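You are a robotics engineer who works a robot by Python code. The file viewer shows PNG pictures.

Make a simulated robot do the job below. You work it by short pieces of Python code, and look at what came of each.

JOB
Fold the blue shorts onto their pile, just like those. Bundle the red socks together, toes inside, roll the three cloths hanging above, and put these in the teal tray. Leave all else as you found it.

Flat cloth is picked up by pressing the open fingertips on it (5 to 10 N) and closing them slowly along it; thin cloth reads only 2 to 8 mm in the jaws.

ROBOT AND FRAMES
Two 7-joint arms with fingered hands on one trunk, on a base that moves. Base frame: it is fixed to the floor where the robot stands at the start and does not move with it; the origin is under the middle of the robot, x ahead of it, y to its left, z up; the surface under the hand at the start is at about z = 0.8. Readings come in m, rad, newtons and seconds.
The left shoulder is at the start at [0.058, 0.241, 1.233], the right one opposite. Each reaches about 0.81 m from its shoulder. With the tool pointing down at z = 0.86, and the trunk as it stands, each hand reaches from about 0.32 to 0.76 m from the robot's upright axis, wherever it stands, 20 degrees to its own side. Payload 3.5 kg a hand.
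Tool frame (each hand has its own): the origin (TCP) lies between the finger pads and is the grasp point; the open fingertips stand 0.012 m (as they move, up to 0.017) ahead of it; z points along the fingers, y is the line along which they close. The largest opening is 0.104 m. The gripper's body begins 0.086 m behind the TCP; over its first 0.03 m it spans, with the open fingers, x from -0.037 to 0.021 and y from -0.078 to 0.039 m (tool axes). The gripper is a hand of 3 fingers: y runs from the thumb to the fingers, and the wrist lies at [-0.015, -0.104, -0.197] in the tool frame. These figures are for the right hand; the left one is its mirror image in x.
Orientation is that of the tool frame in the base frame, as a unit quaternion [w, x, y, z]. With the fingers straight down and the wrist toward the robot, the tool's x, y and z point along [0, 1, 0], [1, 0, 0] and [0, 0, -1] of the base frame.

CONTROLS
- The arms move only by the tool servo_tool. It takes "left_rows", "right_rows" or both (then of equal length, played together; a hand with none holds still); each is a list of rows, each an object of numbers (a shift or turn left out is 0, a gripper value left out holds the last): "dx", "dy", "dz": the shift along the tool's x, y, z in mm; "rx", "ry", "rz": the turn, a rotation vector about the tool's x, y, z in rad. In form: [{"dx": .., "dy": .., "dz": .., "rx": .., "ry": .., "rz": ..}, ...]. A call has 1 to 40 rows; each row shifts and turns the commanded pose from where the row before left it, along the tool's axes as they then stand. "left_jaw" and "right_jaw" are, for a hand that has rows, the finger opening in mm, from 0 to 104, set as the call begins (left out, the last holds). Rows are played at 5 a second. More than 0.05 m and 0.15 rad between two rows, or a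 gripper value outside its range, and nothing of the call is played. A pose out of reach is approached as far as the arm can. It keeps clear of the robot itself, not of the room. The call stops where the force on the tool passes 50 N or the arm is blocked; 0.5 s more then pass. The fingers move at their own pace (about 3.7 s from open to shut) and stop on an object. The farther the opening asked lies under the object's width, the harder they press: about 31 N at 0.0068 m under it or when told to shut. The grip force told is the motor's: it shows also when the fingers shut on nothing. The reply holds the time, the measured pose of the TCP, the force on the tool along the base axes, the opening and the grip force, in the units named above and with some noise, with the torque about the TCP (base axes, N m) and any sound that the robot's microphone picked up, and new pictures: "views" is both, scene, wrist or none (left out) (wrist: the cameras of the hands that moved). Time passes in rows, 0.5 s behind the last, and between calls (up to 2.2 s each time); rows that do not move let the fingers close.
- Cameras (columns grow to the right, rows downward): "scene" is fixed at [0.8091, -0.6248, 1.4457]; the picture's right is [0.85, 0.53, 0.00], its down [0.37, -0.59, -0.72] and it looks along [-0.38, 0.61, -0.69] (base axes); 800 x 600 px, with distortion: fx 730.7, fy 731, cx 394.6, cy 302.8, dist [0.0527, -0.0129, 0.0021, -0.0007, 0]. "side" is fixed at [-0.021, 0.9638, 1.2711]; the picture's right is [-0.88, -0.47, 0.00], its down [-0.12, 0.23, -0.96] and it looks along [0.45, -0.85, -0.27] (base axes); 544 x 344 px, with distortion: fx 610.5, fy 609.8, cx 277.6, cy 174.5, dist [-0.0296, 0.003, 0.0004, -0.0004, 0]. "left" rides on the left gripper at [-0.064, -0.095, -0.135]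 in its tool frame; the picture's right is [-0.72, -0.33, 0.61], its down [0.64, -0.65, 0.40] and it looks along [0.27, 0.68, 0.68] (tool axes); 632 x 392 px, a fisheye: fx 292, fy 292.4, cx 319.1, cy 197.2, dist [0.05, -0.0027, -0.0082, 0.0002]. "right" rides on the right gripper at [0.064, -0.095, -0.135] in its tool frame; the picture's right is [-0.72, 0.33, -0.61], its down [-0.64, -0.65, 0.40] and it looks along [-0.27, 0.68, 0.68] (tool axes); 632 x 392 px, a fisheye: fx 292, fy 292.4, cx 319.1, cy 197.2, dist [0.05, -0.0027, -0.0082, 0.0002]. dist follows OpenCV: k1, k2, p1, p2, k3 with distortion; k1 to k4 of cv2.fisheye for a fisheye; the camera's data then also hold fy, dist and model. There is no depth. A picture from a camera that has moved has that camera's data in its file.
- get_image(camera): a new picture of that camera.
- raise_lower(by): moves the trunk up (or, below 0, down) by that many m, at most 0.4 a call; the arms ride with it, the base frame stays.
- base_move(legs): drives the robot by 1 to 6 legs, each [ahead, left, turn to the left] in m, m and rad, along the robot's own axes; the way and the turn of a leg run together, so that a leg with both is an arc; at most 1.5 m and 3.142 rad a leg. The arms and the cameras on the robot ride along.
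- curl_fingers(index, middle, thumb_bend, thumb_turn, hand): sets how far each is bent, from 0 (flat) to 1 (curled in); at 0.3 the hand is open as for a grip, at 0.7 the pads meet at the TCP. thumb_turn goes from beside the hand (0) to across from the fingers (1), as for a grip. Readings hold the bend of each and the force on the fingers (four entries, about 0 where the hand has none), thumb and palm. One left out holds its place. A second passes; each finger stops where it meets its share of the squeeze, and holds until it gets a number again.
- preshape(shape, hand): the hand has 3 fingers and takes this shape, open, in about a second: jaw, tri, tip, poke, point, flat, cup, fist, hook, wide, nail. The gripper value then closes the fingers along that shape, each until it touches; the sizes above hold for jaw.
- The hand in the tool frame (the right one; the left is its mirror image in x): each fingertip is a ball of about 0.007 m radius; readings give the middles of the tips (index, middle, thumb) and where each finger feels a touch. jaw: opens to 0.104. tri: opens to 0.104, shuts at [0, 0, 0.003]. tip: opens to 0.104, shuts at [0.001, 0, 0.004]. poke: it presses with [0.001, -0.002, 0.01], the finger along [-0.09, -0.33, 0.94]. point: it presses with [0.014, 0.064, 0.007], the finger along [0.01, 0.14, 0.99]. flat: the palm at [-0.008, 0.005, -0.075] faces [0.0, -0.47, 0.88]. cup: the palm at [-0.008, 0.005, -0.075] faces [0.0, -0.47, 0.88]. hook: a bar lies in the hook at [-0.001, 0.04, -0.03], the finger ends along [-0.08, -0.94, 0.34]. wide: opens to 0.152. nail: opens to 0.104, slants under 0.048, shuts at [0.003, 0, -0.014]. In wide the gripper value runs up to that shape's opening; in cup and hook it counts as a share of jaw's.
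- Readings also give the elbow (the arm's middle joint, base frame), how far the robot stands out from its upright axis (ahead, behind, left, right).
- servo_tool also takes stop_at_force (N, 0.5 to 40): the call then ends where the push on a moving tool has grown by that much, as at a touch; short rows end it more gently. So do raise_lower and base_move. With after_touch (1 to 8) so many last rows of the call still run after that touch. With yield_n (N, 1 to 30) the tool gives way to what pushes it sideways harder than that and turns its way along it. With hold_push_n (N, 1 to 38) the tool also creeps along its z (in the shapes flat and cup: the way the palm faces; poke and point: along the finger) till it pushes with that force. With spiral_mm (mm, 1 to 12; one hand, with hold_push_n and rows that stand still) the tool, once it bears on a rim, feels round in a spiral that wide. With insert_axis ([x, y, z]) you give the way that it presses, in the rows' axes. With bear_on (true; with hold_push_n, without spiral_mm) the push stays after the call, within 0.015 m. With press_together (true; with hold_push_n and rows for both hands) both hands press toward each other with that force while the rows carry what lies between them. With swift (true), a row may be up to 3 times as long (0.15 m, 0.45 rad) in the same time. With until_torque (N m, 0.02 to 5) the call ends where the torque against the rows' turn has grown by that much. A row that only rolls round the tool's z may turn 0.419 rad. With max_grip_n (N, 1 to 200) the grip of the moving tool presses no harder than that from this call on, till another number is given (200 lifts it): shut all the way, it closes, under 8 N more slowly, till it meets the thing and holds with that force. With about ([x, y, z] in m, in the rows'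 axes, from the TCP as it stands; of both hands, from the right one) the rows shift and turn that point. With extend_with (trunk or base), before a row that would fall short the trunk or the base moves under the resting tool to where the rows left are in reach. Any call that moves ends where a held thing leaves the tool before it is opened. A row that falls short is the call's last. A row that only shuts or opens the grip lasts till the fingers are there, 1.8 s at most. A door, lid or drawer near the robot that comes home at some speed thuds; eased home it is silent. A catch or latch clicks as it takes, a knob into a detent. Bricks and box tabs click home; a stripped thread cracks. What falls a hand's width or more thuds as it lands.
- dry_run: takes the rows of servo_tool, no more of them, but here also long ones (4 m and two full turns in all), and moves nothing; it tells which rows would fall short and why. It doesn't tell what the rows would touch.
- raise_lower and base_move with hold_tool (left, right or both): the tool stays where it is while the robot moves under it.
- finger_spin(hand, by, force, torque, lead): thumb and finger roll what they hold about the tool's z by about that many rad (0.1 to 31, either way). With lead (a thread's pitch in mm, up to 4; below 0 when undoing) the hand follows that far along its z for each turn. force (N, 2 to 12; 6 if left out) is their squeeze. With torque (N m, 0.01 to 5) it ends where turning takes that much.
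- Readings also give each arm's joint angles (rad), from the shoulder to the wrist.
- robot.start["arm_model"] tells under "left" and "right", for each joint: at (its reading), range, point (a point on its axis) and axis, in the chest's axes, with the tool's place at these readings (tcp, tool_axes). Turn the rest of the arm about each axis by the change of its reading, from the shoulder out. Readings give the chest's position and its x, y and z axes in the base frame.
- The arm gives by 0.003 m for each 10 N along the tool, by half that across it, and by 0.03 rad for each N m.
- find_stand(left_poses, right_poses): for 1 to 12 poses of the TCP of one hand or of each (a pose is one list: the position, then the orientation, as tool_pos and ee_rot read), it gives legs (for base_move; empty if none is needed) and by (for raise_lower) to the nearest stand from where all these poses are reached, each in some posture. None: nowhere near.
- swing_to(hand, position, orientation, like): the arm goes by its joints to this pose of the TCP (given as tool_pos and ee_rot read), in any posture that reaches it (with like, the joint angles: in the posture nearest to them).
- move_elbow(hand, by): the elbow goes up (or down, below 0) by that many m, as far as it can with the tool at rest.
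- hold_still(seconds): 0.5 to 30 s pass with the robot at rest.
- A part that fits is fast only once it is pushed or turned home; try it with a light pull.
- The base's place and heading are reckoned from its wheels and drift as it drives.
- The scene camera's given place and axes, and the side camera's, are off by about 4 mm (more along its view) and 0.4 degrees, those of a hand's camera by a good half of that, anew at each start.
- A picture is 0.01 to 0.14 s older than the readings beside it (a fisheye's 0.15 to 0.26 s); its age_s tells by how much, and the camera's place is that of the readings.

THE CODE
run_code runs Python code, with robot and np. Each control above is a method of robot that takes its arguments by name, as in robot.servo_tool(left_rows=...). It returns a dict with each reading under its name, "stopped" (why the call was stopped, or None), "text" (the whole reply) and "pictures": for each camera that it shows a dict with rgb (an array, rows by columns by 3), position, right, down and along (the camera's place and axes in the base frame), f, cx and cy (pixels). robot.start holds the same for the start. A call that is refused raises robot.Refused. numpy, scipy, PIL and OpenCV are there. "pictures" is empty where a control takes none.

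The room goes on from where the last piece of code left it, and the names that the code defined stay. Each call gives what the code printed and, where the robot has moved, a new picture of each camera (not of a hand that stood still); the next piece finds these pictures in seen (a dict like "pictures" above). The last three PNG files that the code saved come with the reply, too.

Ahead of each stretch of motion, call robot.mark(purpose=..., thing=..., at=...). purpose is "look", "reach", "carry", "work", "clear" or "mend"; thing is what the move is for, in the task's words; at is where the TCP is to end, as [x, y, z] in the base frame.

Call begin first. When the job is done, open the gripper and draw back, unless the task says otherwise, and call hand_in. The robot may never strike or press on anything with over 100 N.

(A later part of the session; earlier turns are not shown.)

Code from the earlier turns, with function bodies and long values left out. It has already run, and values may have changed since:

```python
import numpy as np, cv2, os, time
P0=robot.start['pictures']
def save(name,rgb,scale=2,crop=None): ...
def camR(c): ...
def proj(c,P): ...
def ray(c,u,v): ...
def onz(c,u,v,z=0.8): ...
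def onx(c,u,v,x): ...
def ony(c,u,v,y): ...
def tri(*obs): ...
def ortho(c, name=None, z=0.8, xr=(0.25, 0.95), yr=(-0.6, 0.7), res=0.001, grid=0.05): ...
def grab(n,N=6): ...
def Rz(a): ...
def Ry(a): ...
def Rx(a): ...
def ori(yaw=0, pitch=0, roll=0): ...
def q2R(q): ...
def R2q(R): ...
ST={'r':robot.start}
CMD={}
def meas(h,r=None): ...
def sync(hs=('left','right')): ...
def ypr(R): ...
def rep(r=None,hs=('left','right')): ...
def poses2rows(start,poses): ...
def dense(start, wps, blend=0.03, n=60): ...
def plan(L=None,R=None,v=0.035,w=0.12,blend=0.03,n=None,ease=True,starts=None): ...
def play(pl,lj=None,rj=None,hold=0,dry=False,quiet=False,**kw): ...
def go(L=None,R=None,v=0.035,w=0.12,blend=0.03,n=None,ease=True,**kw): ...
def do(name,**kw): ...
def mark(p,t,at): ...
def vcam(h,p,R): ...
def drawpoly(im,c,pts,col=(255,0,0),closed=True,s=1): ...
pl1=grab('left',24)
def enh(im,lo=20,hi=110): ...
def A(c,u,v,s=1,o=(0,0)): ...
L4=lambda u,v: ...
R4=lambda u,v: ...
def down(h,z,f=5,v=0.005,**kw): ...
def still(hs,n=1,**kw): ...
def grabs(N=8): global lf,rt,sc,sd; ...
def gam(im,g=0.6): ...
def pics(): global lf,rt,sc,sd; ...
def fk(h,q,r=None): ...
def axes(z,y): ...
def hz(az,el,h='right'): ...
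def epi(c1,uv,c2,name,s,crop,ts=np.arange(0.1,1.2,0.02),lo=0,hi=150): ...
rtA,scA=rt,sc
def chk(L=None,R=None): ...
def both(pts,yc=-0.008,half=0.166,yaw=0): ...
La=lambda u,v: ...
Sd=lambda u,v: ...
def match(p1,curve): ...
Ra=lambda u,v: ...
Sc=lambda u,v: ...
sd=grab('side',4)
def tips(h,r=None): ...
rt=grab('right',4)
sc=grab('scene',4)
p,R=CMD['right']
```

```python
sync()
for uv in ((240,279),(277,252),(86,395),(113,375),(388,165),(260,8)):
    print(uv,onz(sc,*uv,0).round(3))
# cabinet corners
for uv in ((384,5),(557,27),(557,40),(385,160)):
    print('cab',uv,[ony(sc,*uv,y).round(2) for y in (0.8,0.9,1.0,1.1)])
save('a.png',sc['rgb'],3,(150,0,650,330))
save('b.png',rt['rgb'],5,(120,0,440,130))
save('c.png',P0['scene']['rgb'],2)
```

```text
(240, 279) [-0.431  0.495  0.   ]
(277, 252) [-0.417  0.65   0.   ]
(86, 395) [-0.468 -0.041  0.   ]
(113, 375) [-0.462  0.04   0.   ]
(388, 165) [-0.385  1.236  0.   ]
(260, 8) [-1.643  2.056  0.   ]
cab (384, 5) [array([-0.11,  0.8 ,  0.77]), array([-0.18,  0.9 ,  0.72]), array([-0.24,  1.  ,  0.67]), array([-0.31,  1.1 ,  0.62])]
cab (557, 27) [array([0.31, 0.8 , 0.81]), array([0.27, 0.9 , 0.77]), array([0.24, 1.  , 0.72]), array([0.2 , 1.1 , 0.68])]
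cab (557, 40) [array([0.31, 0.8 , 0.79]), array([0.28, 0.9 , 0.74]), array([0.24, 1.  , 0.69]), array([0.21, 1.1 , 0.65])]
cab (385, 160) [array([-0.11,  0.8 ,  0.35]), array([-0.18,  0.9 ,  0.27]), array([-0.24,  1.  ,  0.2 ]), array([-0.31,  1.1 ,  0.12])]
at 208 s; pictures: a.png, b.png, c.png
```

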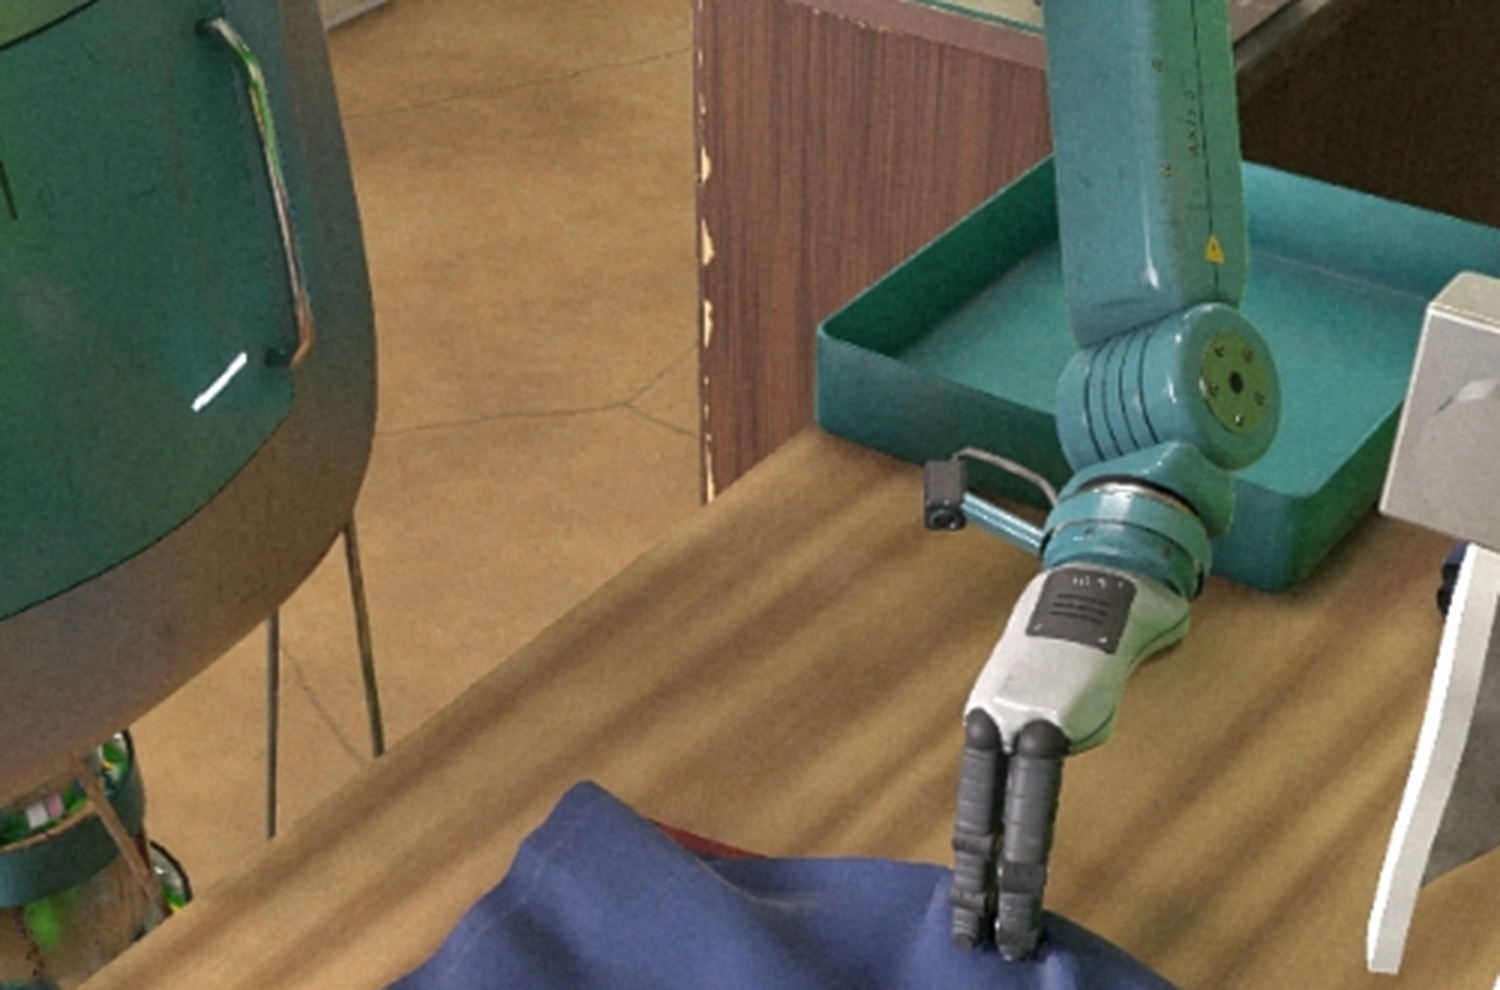

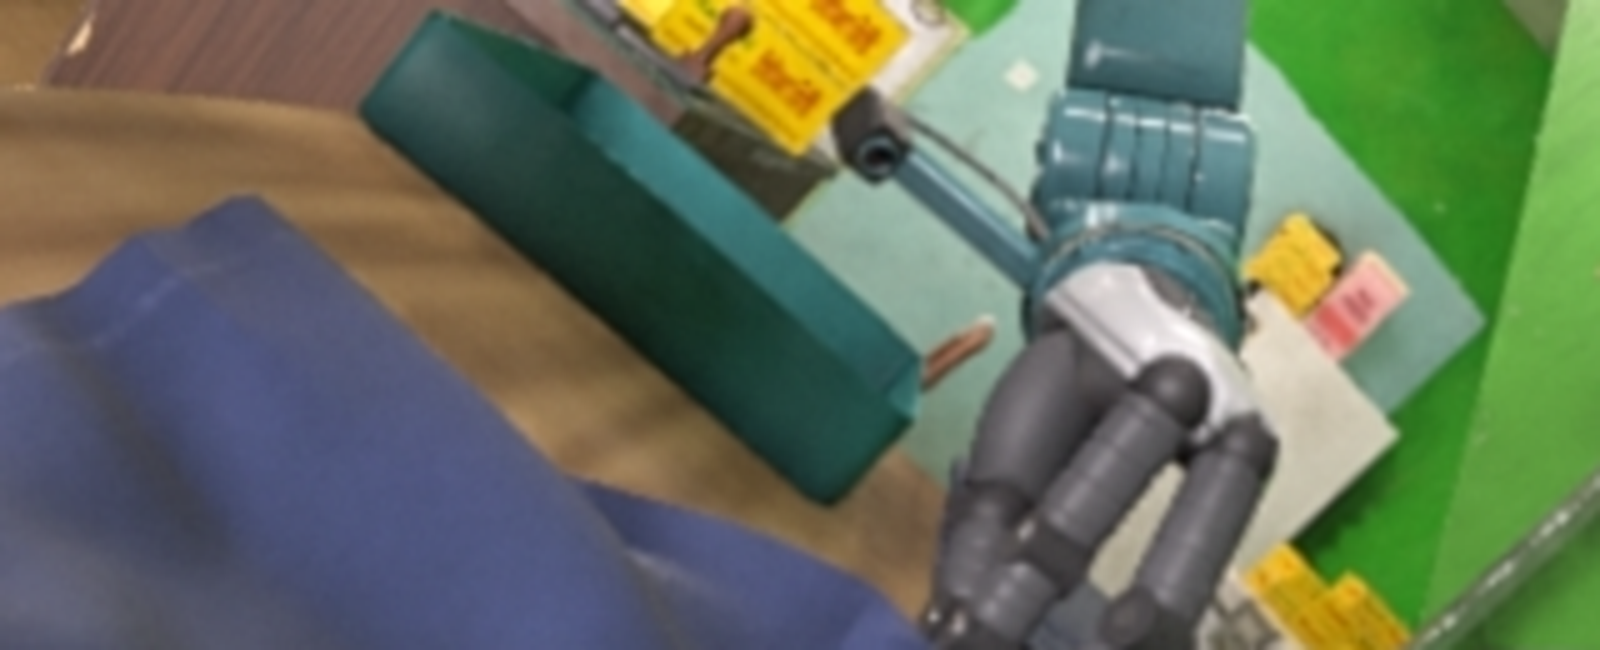

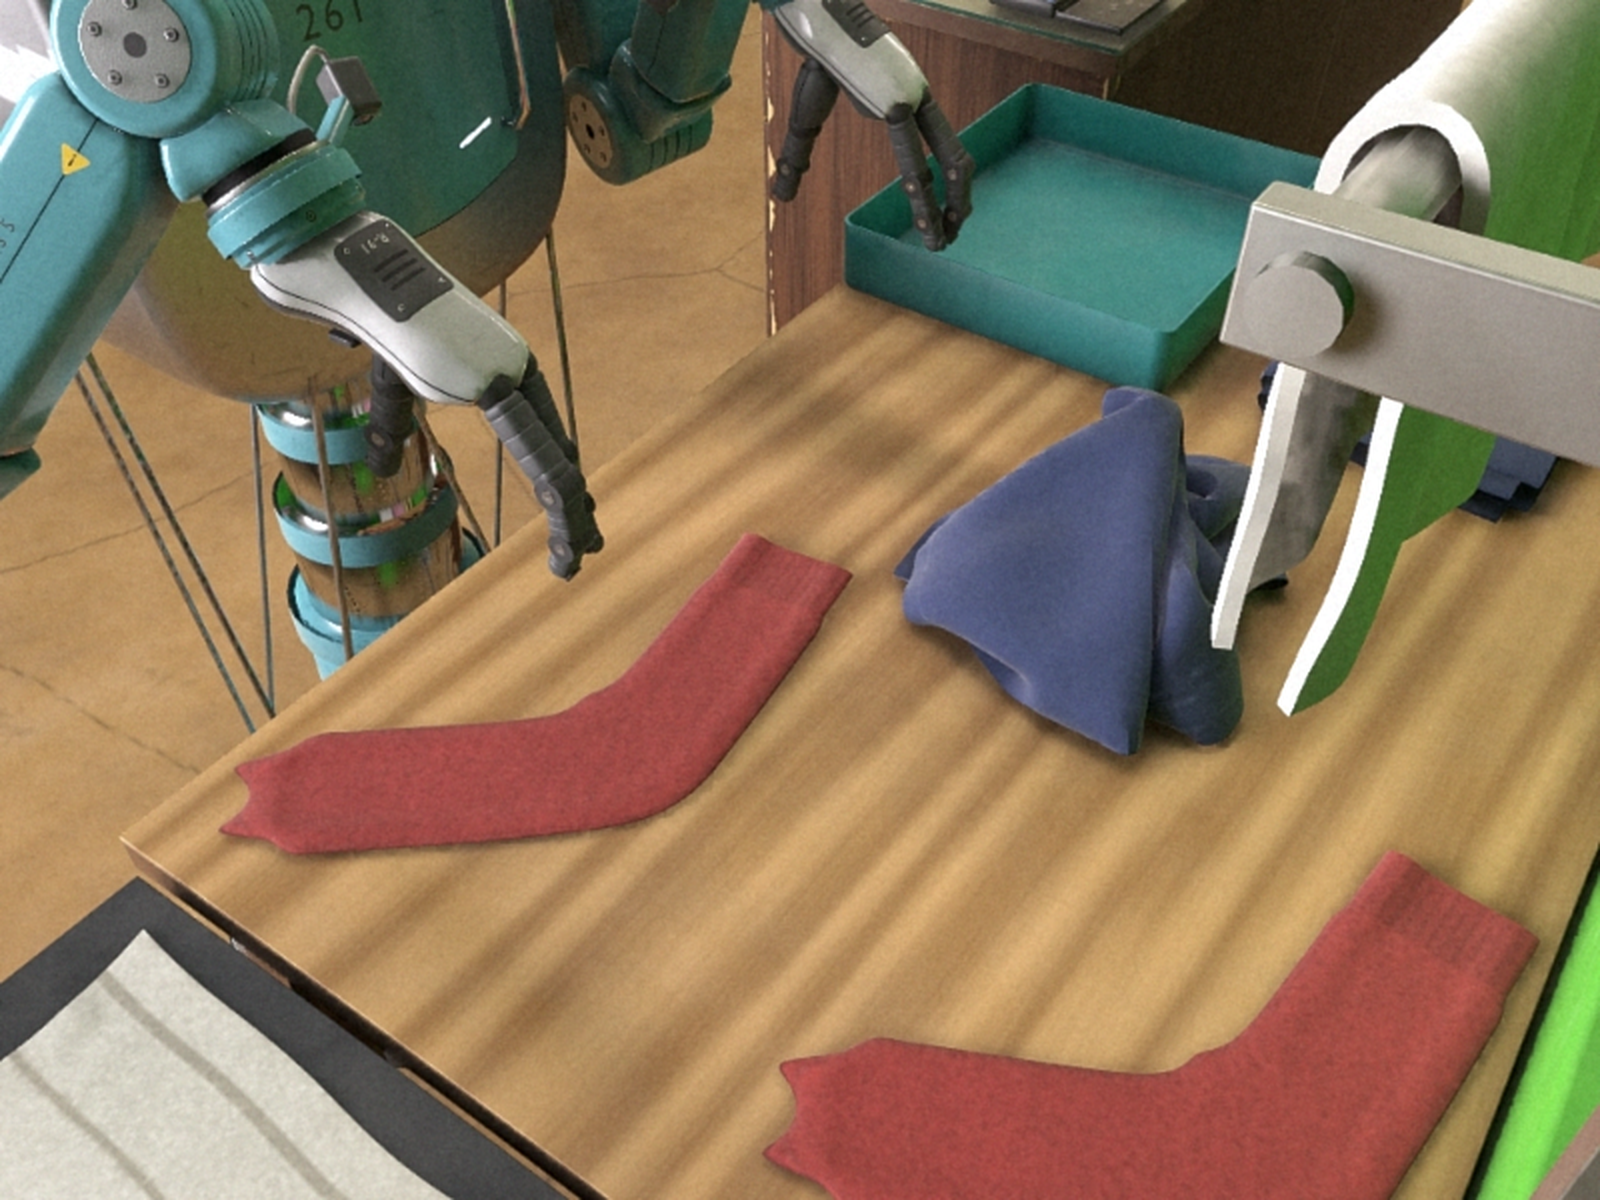

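```python
print(tri(A(rt,675,115,5,(120,0)),(sc,557,27)))
Lw=[((0.575,-0.053,0.95),ori(-78,45)),((0.59,-0.045,1.05),ori(-72,58)),((0.64,-0.01,1.135),ori(-62,62))]
Rw=[((0.57,-0.249,0.95),ori(78,45)),((0.585,-0.242,1.05),ori(72,58)),((0.635,-0.208,1.135),ori(62,62))]
pl=plan(L=Lw,R=Rw,v=0.022)
rr=play(pl,dry=True)
if 'every row' in rr['text']:
    mark('carry','blue shorts',(0.64,-0.01,1.135))
    play(pl)
    pics()
    save('a.png',sc['rgb'],2)
    save('b.png',enh(sd['rgb'],0,180),2.5)
```

```text
(array([0.3602, 0.6525, 0.8762]), [0.0011, 0.0011])
dry 15 every row is in reach
left fingertips at the last pose, as now bent (base frame): [[0.636, -0.017, 1.136], [0.653, -0.009, 1.137], [0.64, -0.008, 1.123]]
right fingertips at the last pose, as now bent (base frame): [[0.632, -0.201, 1.136], [0.645, -0.209, 1.137], [0.633, -0.211, 1.122]]
t 211.5 stopped: None
  left [ 0.6395 -0.01    1.1353] ypr [-62.   61.7  -0. ] err [-0.5  0.   0.3] F [0.1, -0.5, -0.2] gap 0.0 grip 31.7 ff [0.0, 0.0, 0.0, 0.0, 0.0, 0.0] q [ 1.66  1.   -1.87  1.73  0.85  0.58  0.64]
  right [ 0.6352 -0.2078  1.1345] ypr [62.2 61.8  0. ] err [ 0.2  0.2 -0.5] F [-0.1, -0.7, -2.0] gap 0.0 grip 30.5 ff [0.0, 0.0, 0.0, 0.0, 0.1, 0.0] q [ 1.27  0.94 -1.35  1.78  0.43  0.34  0.9 ]
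   ["left joints allow a turn about the tool's z of: [4.712, -0.349]", "right joints allow a turn about the tool's z of: [3.142, -4.712]"]
at 212 s; pictures: scene, right, left, side, a.png, b.png
```

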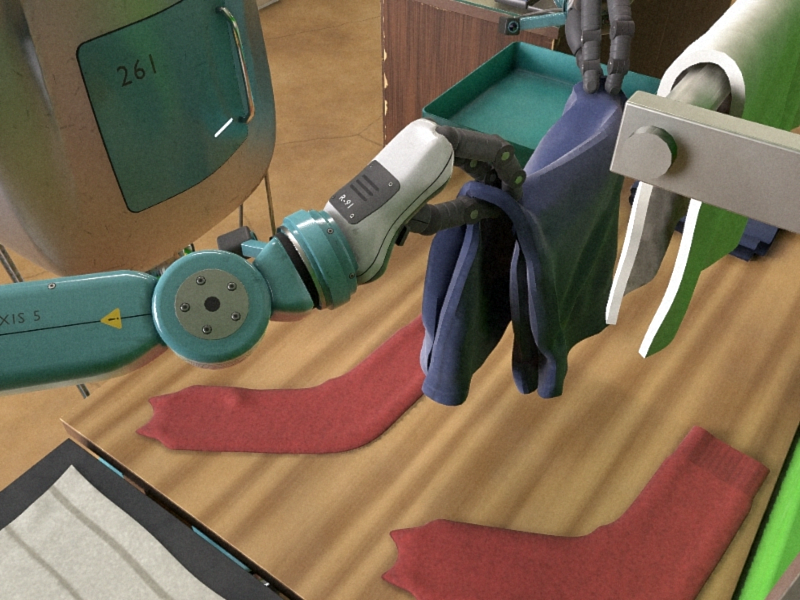

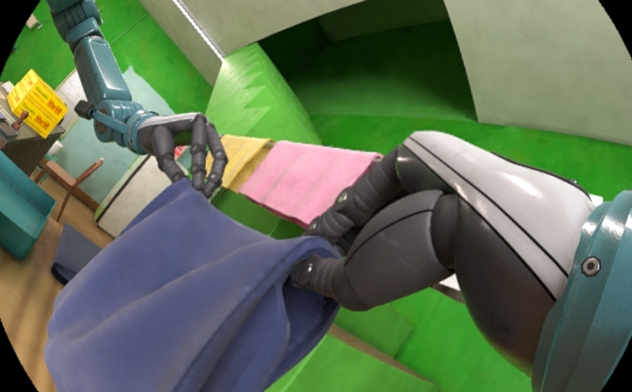

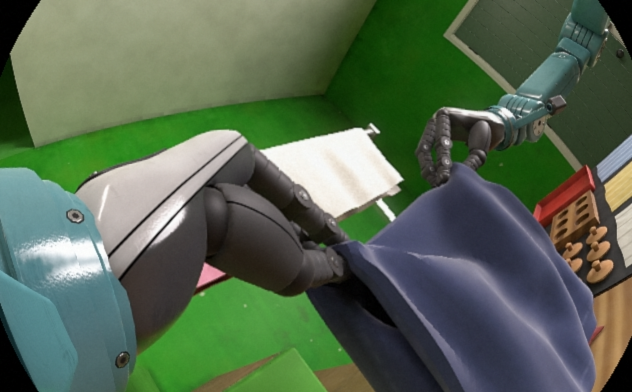

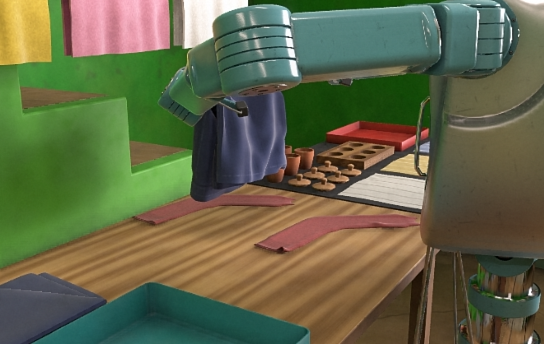

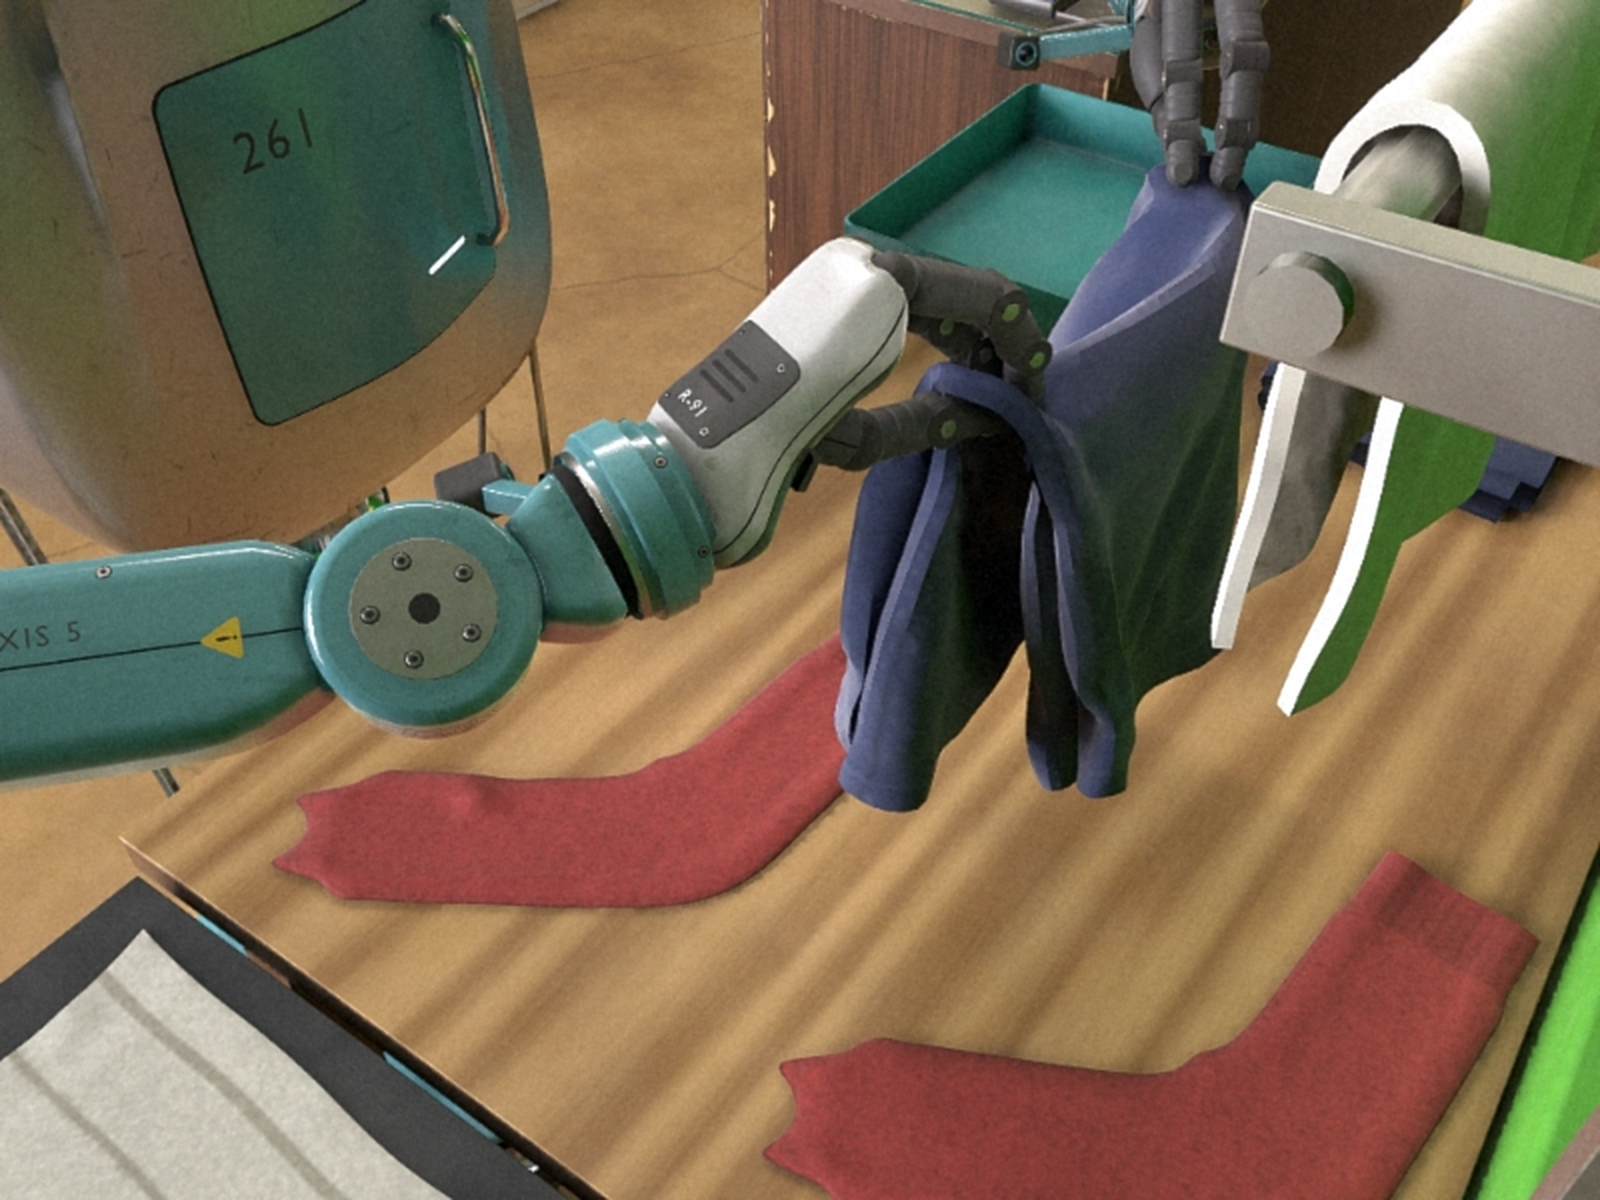

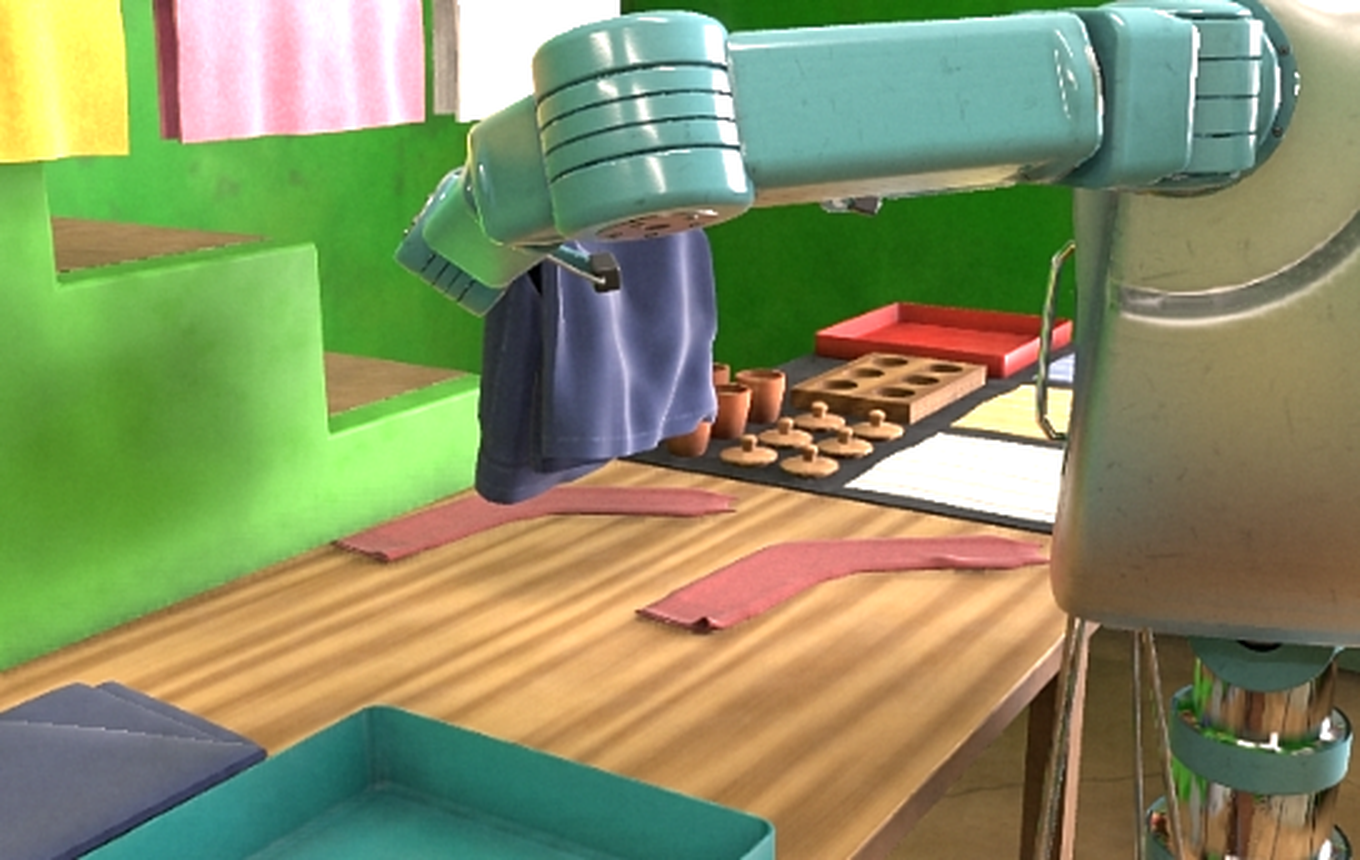

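```python
save('a.png',rt['rgb'],6,(0,40,220,300))
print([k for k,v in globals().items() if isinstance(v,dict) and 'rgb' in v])
print(rt['position'])
save('b.png',P0['right']['rgb'],2.2)
save('c.png',P0['left']['rgb'],2.2)
```

```text
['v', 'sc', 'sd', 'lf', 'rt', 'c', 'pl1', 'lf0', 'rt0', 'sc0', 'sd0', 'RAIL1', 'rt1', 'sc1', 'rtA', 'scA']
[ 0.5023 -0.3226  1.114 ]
at 212 s; pictures: a.png, b.png, c.png
```

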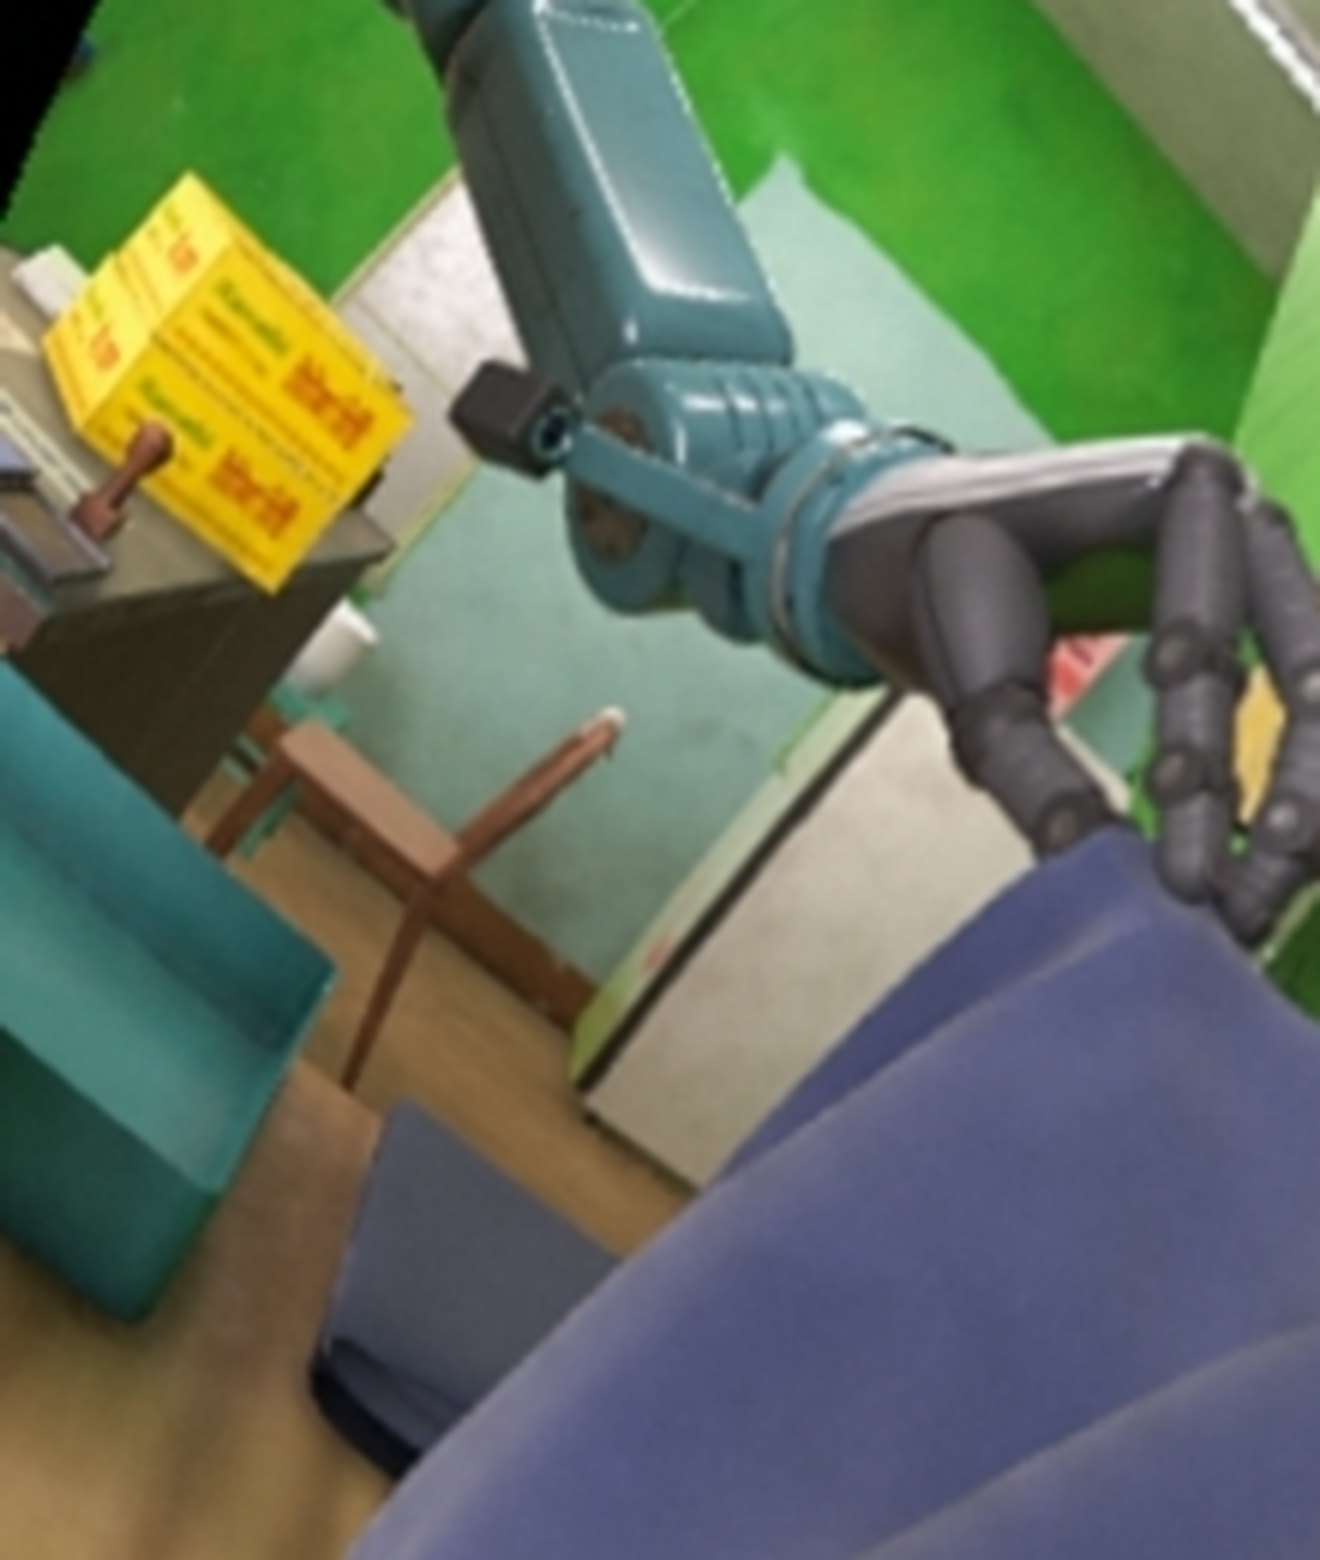

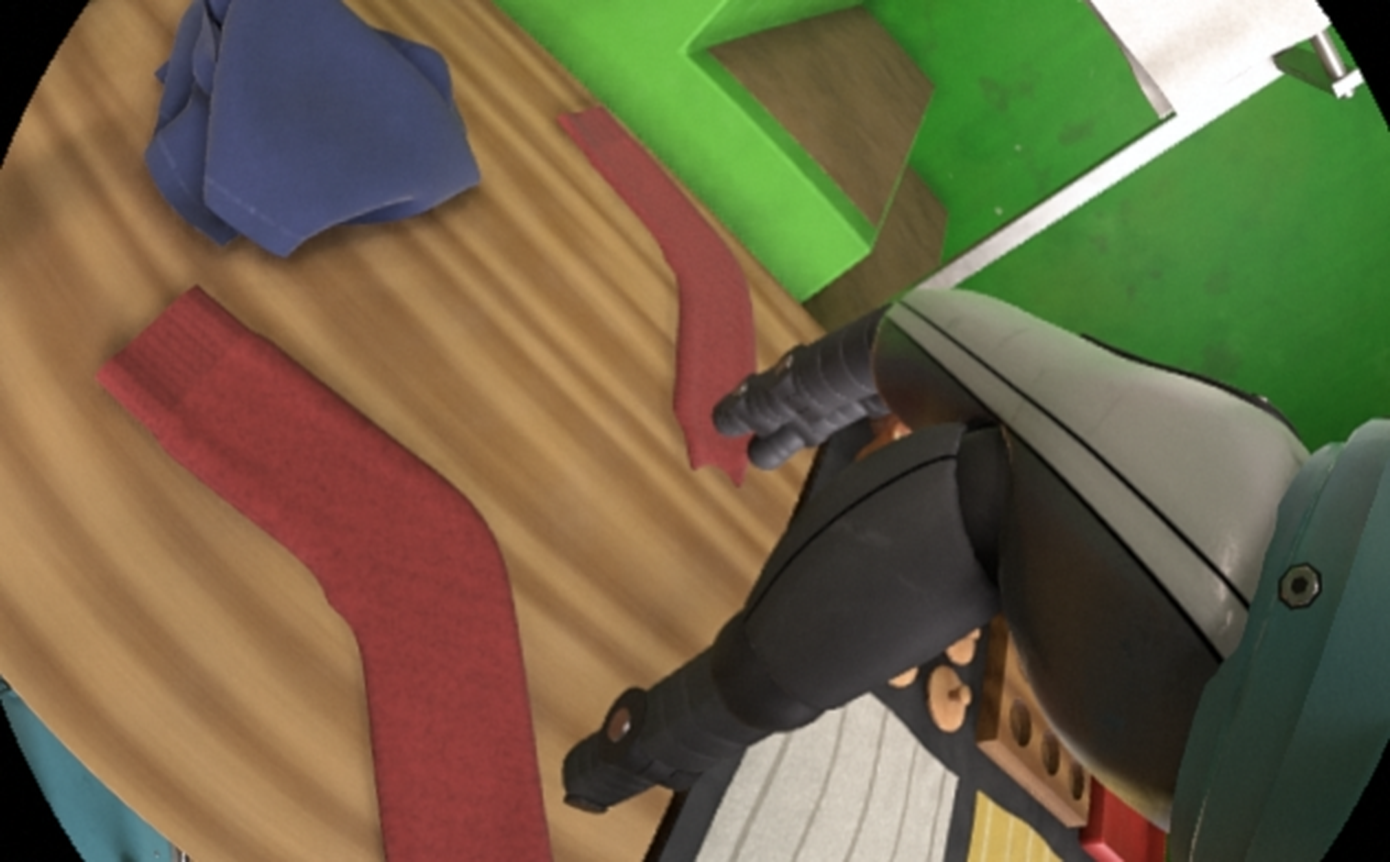

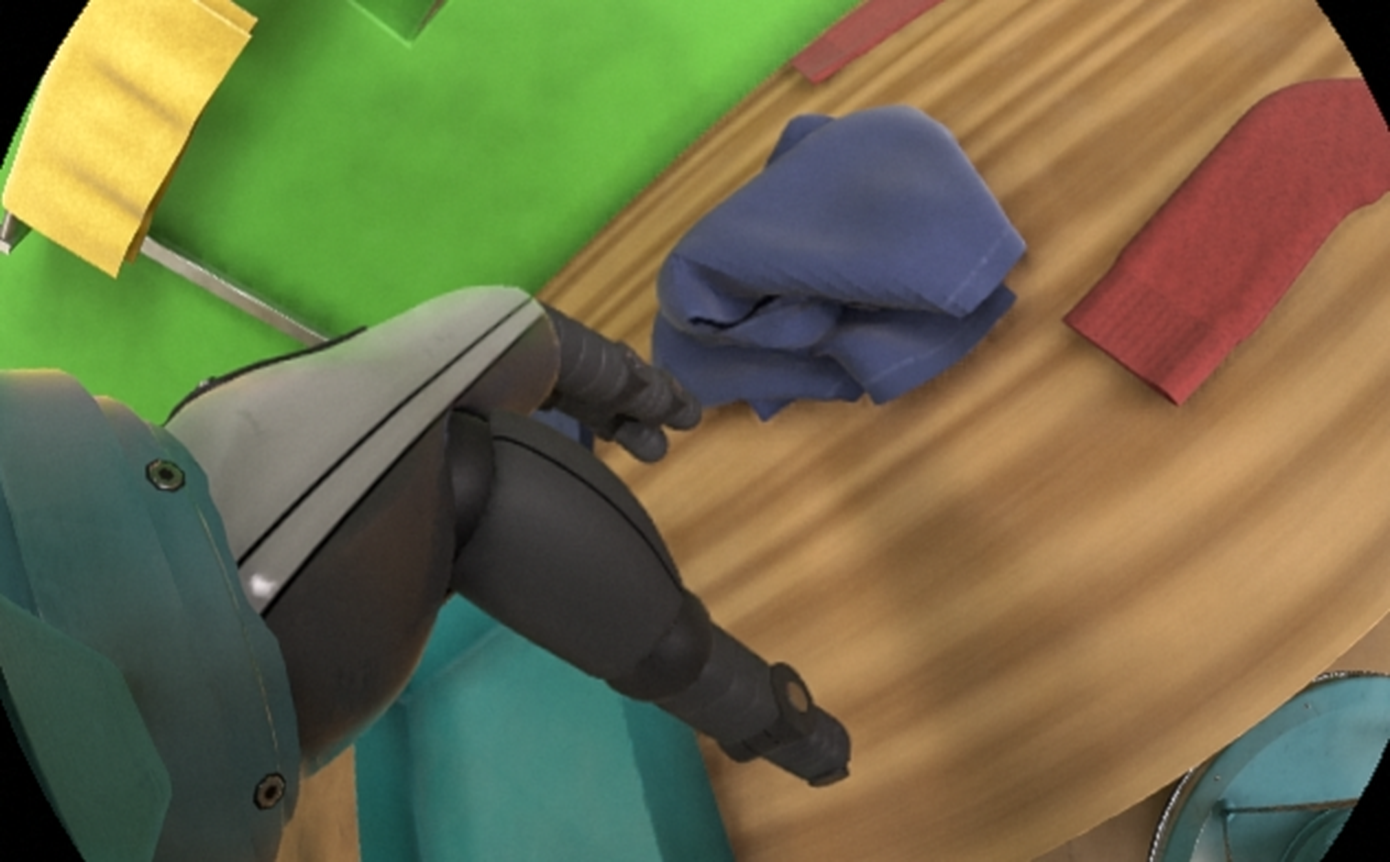

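```python
S=P0['scene']
print(tri(A(rt,47,612,6,(0,40)),(S,557,27)))
print(tri(A(rt,108,568,6,(0,40)),(S,564,16)))
save('a.png',S['rgb'],10,(470,0,630,70))
for nm,uv in (('tray far-left',(335,968)),('tray far-right',(215,1190))): print(nm,onz(*A(rt,*uv,6,(0,40)),0.855).round(3))
for nm,uv in (('pile near-left',(400,1102)),('pile near-right',(325,1338)),('pile left edge',(622,1255))): print(nm,onz(*A(rt,*uv,6,(0,40)),0.828).round(3))
print('table left edge',onz(*A(rt,300,1055,6,(0,40)),0.8).round(3),onz(*A(rt,385,1120,6,(0,40)),0.8).round(3))
for k in ('rt0','rt1','rtA','lf0','RAIL1','pl1'):
    print(k,np.round(globals()[k]['position'],2),np.round(globals()[k]['along'],2))
```

```text
(array([0.3635, 0.6378, 0.8844]), [0.0014, 0.0014])
(array([0.3837, 0.5988, 0.9255]), [0.0051, 0.0051])
tray far-left [0.584 0.607 0.855]
tray far-right [0.564 0.296 0.855]
pile near-left [0.645 0.583 0.828]
pile near-right [0.625 0.306 0.828]
pile left edge [0.784 0.583 0.828]
table left edge [0.597 0.635 0.8  ] [0.652 0.632 0.8  ]
rt0 [ 0.31 -0.19  1.14] [ 0.68 -0.27 -0.68]
rt1 [ 0.4  -0.27  1.2 ] [ 0.77  0.34 -0.55]
rtA [ 0.36 -0.14  1.26] [ 0.58  0.64 -0.51]
lf0 [0.29 0.09 1.1 ] [ 0.68  0.27 -0.68]
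RAIL1 [0.46 0.13 1.48] [ 0.79 -0.13 -0.59]
pl1 [0.54 0.37 1.1 ] [ 0.51  0.53 -0.68]
at 212 s; pictures: a.png
```

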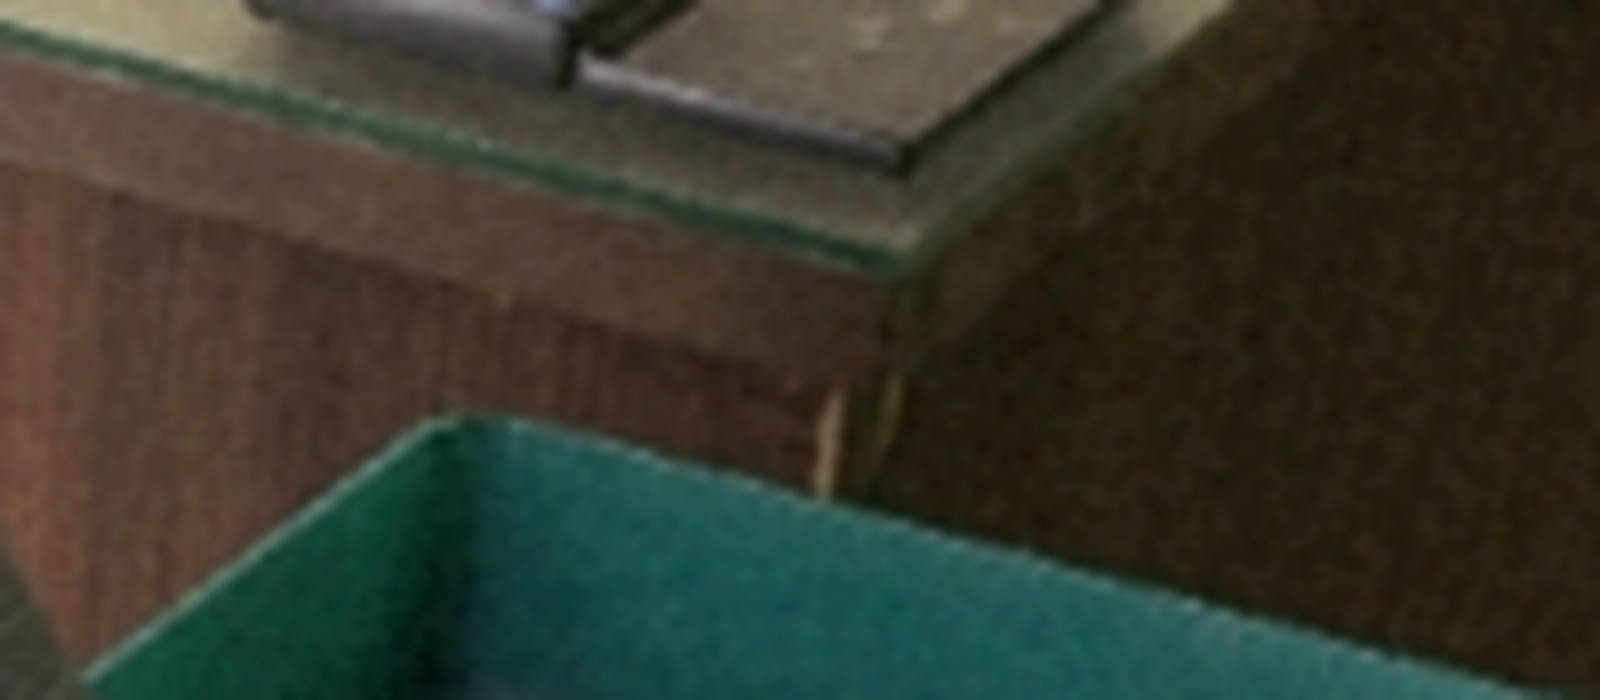

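```python
O=(0,40)
b=onz(*A(rt,272,592,6,O),0.885);print('box FR bottom',b.round(3),'top',ony(*A(rt,412,420,6,O),b[1]).round(3))
b=onz(*A(rt,80,432,6,O),0.885);print('box FL bottom',b.round(3),'top',ony(*A(rt,232,232,6,O),b[1]).round(3))
b=onz(*A(rt,95,528,6,O),0.885);print('stamp',b.round(3),'top',ony(*A(rt,158,432,6,O),b[1]).round(3))
print('pad',onz(*A(rt,108,568,6,O),0.89).round(3),onz(*A(rt,47,585,6,O),0.89).round(3),onz(S,470+90,16,0.89).round(3))
print('desk far corner',onz(*A(rt,392,548,6,O),0.885).round(3))
print('desk front edge',onz(S,470,2,0.885).round(3),onz(S,560,25,0.885).round(3), [ony(S,385,80,y).round(3) for y in (0.66,0.68,0.7)])
save('a.png',rtA['rgb'],2.2)
save('b.png',pl1['rgb'],2.2)
print(ST['r']['text'])
```

```text
box FR bottom [0.418 1.178 0.885] top [0.417 1.178 1.049]
box FL bottom [0.238 1.08  0.885] top [0.23  1.08  1.053]
stamp [0.321 0.875 0.885] top [0.316 0.875 0.951]
pad [0.354 0.793 0.89 ] [0.351 0.659 0.89 ] [0.356 0.67  0.89 ]
desk far corner [0.451 2.075 0.885]
desk front edge [0.179 0.652 0.885] [0.367 0.645 0.885] [array([-0.022,  0.66 ,  0.668]), array([-0.035,  0.68 ,  0.656]), array([-0.047,  0.7  ,  0.644])]
time_s: 211.5
left_tool_pos: [0.6395, -0.01, 1.1353]
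left_ee_rot: [0.498, 0.833, 0.208, 0.124]
left_ft_force: [0.1, -0.5, -0.2]
left_moment: [0.12, 0.07, -0.06]
left_finger_gap: 0.0
left_finger_force: 31.7
left_shape: jaw
left_bend: [0.69, 0.7, 0.69, 1.0]
left_finger forces: [0.0, 0.0, 0.0, 0.0, 0.0, 0.0]
left_fingertips: [[-0.0076, 0.0032, 0.004], [0.0128, 0.0034, 0.0038], [0.0005, -0.011, 0.0029]]
left_joint angles: [1.663, 1.0, -1.873, 1.726, 0.846, 0.576, 0.641]
left_elbow: [0.332, 0.35, 1.222]
right_tool_pos: [0.6352, -0.2078, 1.1345]
right_ee_rot: [0.123, 0.206, 0.833, 0.499]
right_ft_force: [-0.1, -0.7, -2.0]
right_moment: [0.08, 0.04, 0.06]
right_finger_gap: 0.0
right_finger_force: 30.5
right_shape: jaw
right_bend: [0.69, 0.7, 0.68, 1.0]
right_finger forces: [0.0, 0.0, 0.0, 0.0, 0.1, 0.0]
right_fingertips: [[0.0055, 0.0051, 0.0053], [-0.0099, 0.0059, 0.005], [0.0004, -0.0121, 0.0023]]
right_joint angles: [1.267, 0.937, -1.347, 1.775, 0.429, 0.342, 0.901]
right_elbow: [0.335, -0.596, 1.159]
left joints allow a turn about the tool's z of: [4.712, -0.349]
right joints allow a turn about the tool's z of: [3.142, -4.712]
trunk travel left (down, up): [-0.33, 0.424]
robot x, y, heading: [0.091, -0.1305, 0.002]
stands out: [0.58, 0.24, 0.55, 0.54]
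chest position: [0.1272, -0.1294, 1.2354]
chest axes: [[0.9945, 0.0018, -0.1051], [-0.0018, 1.0, 0.0001], [0.1051, 0.0001, 0.9945]]
at 212 s; pictures: a.png, b.png
```

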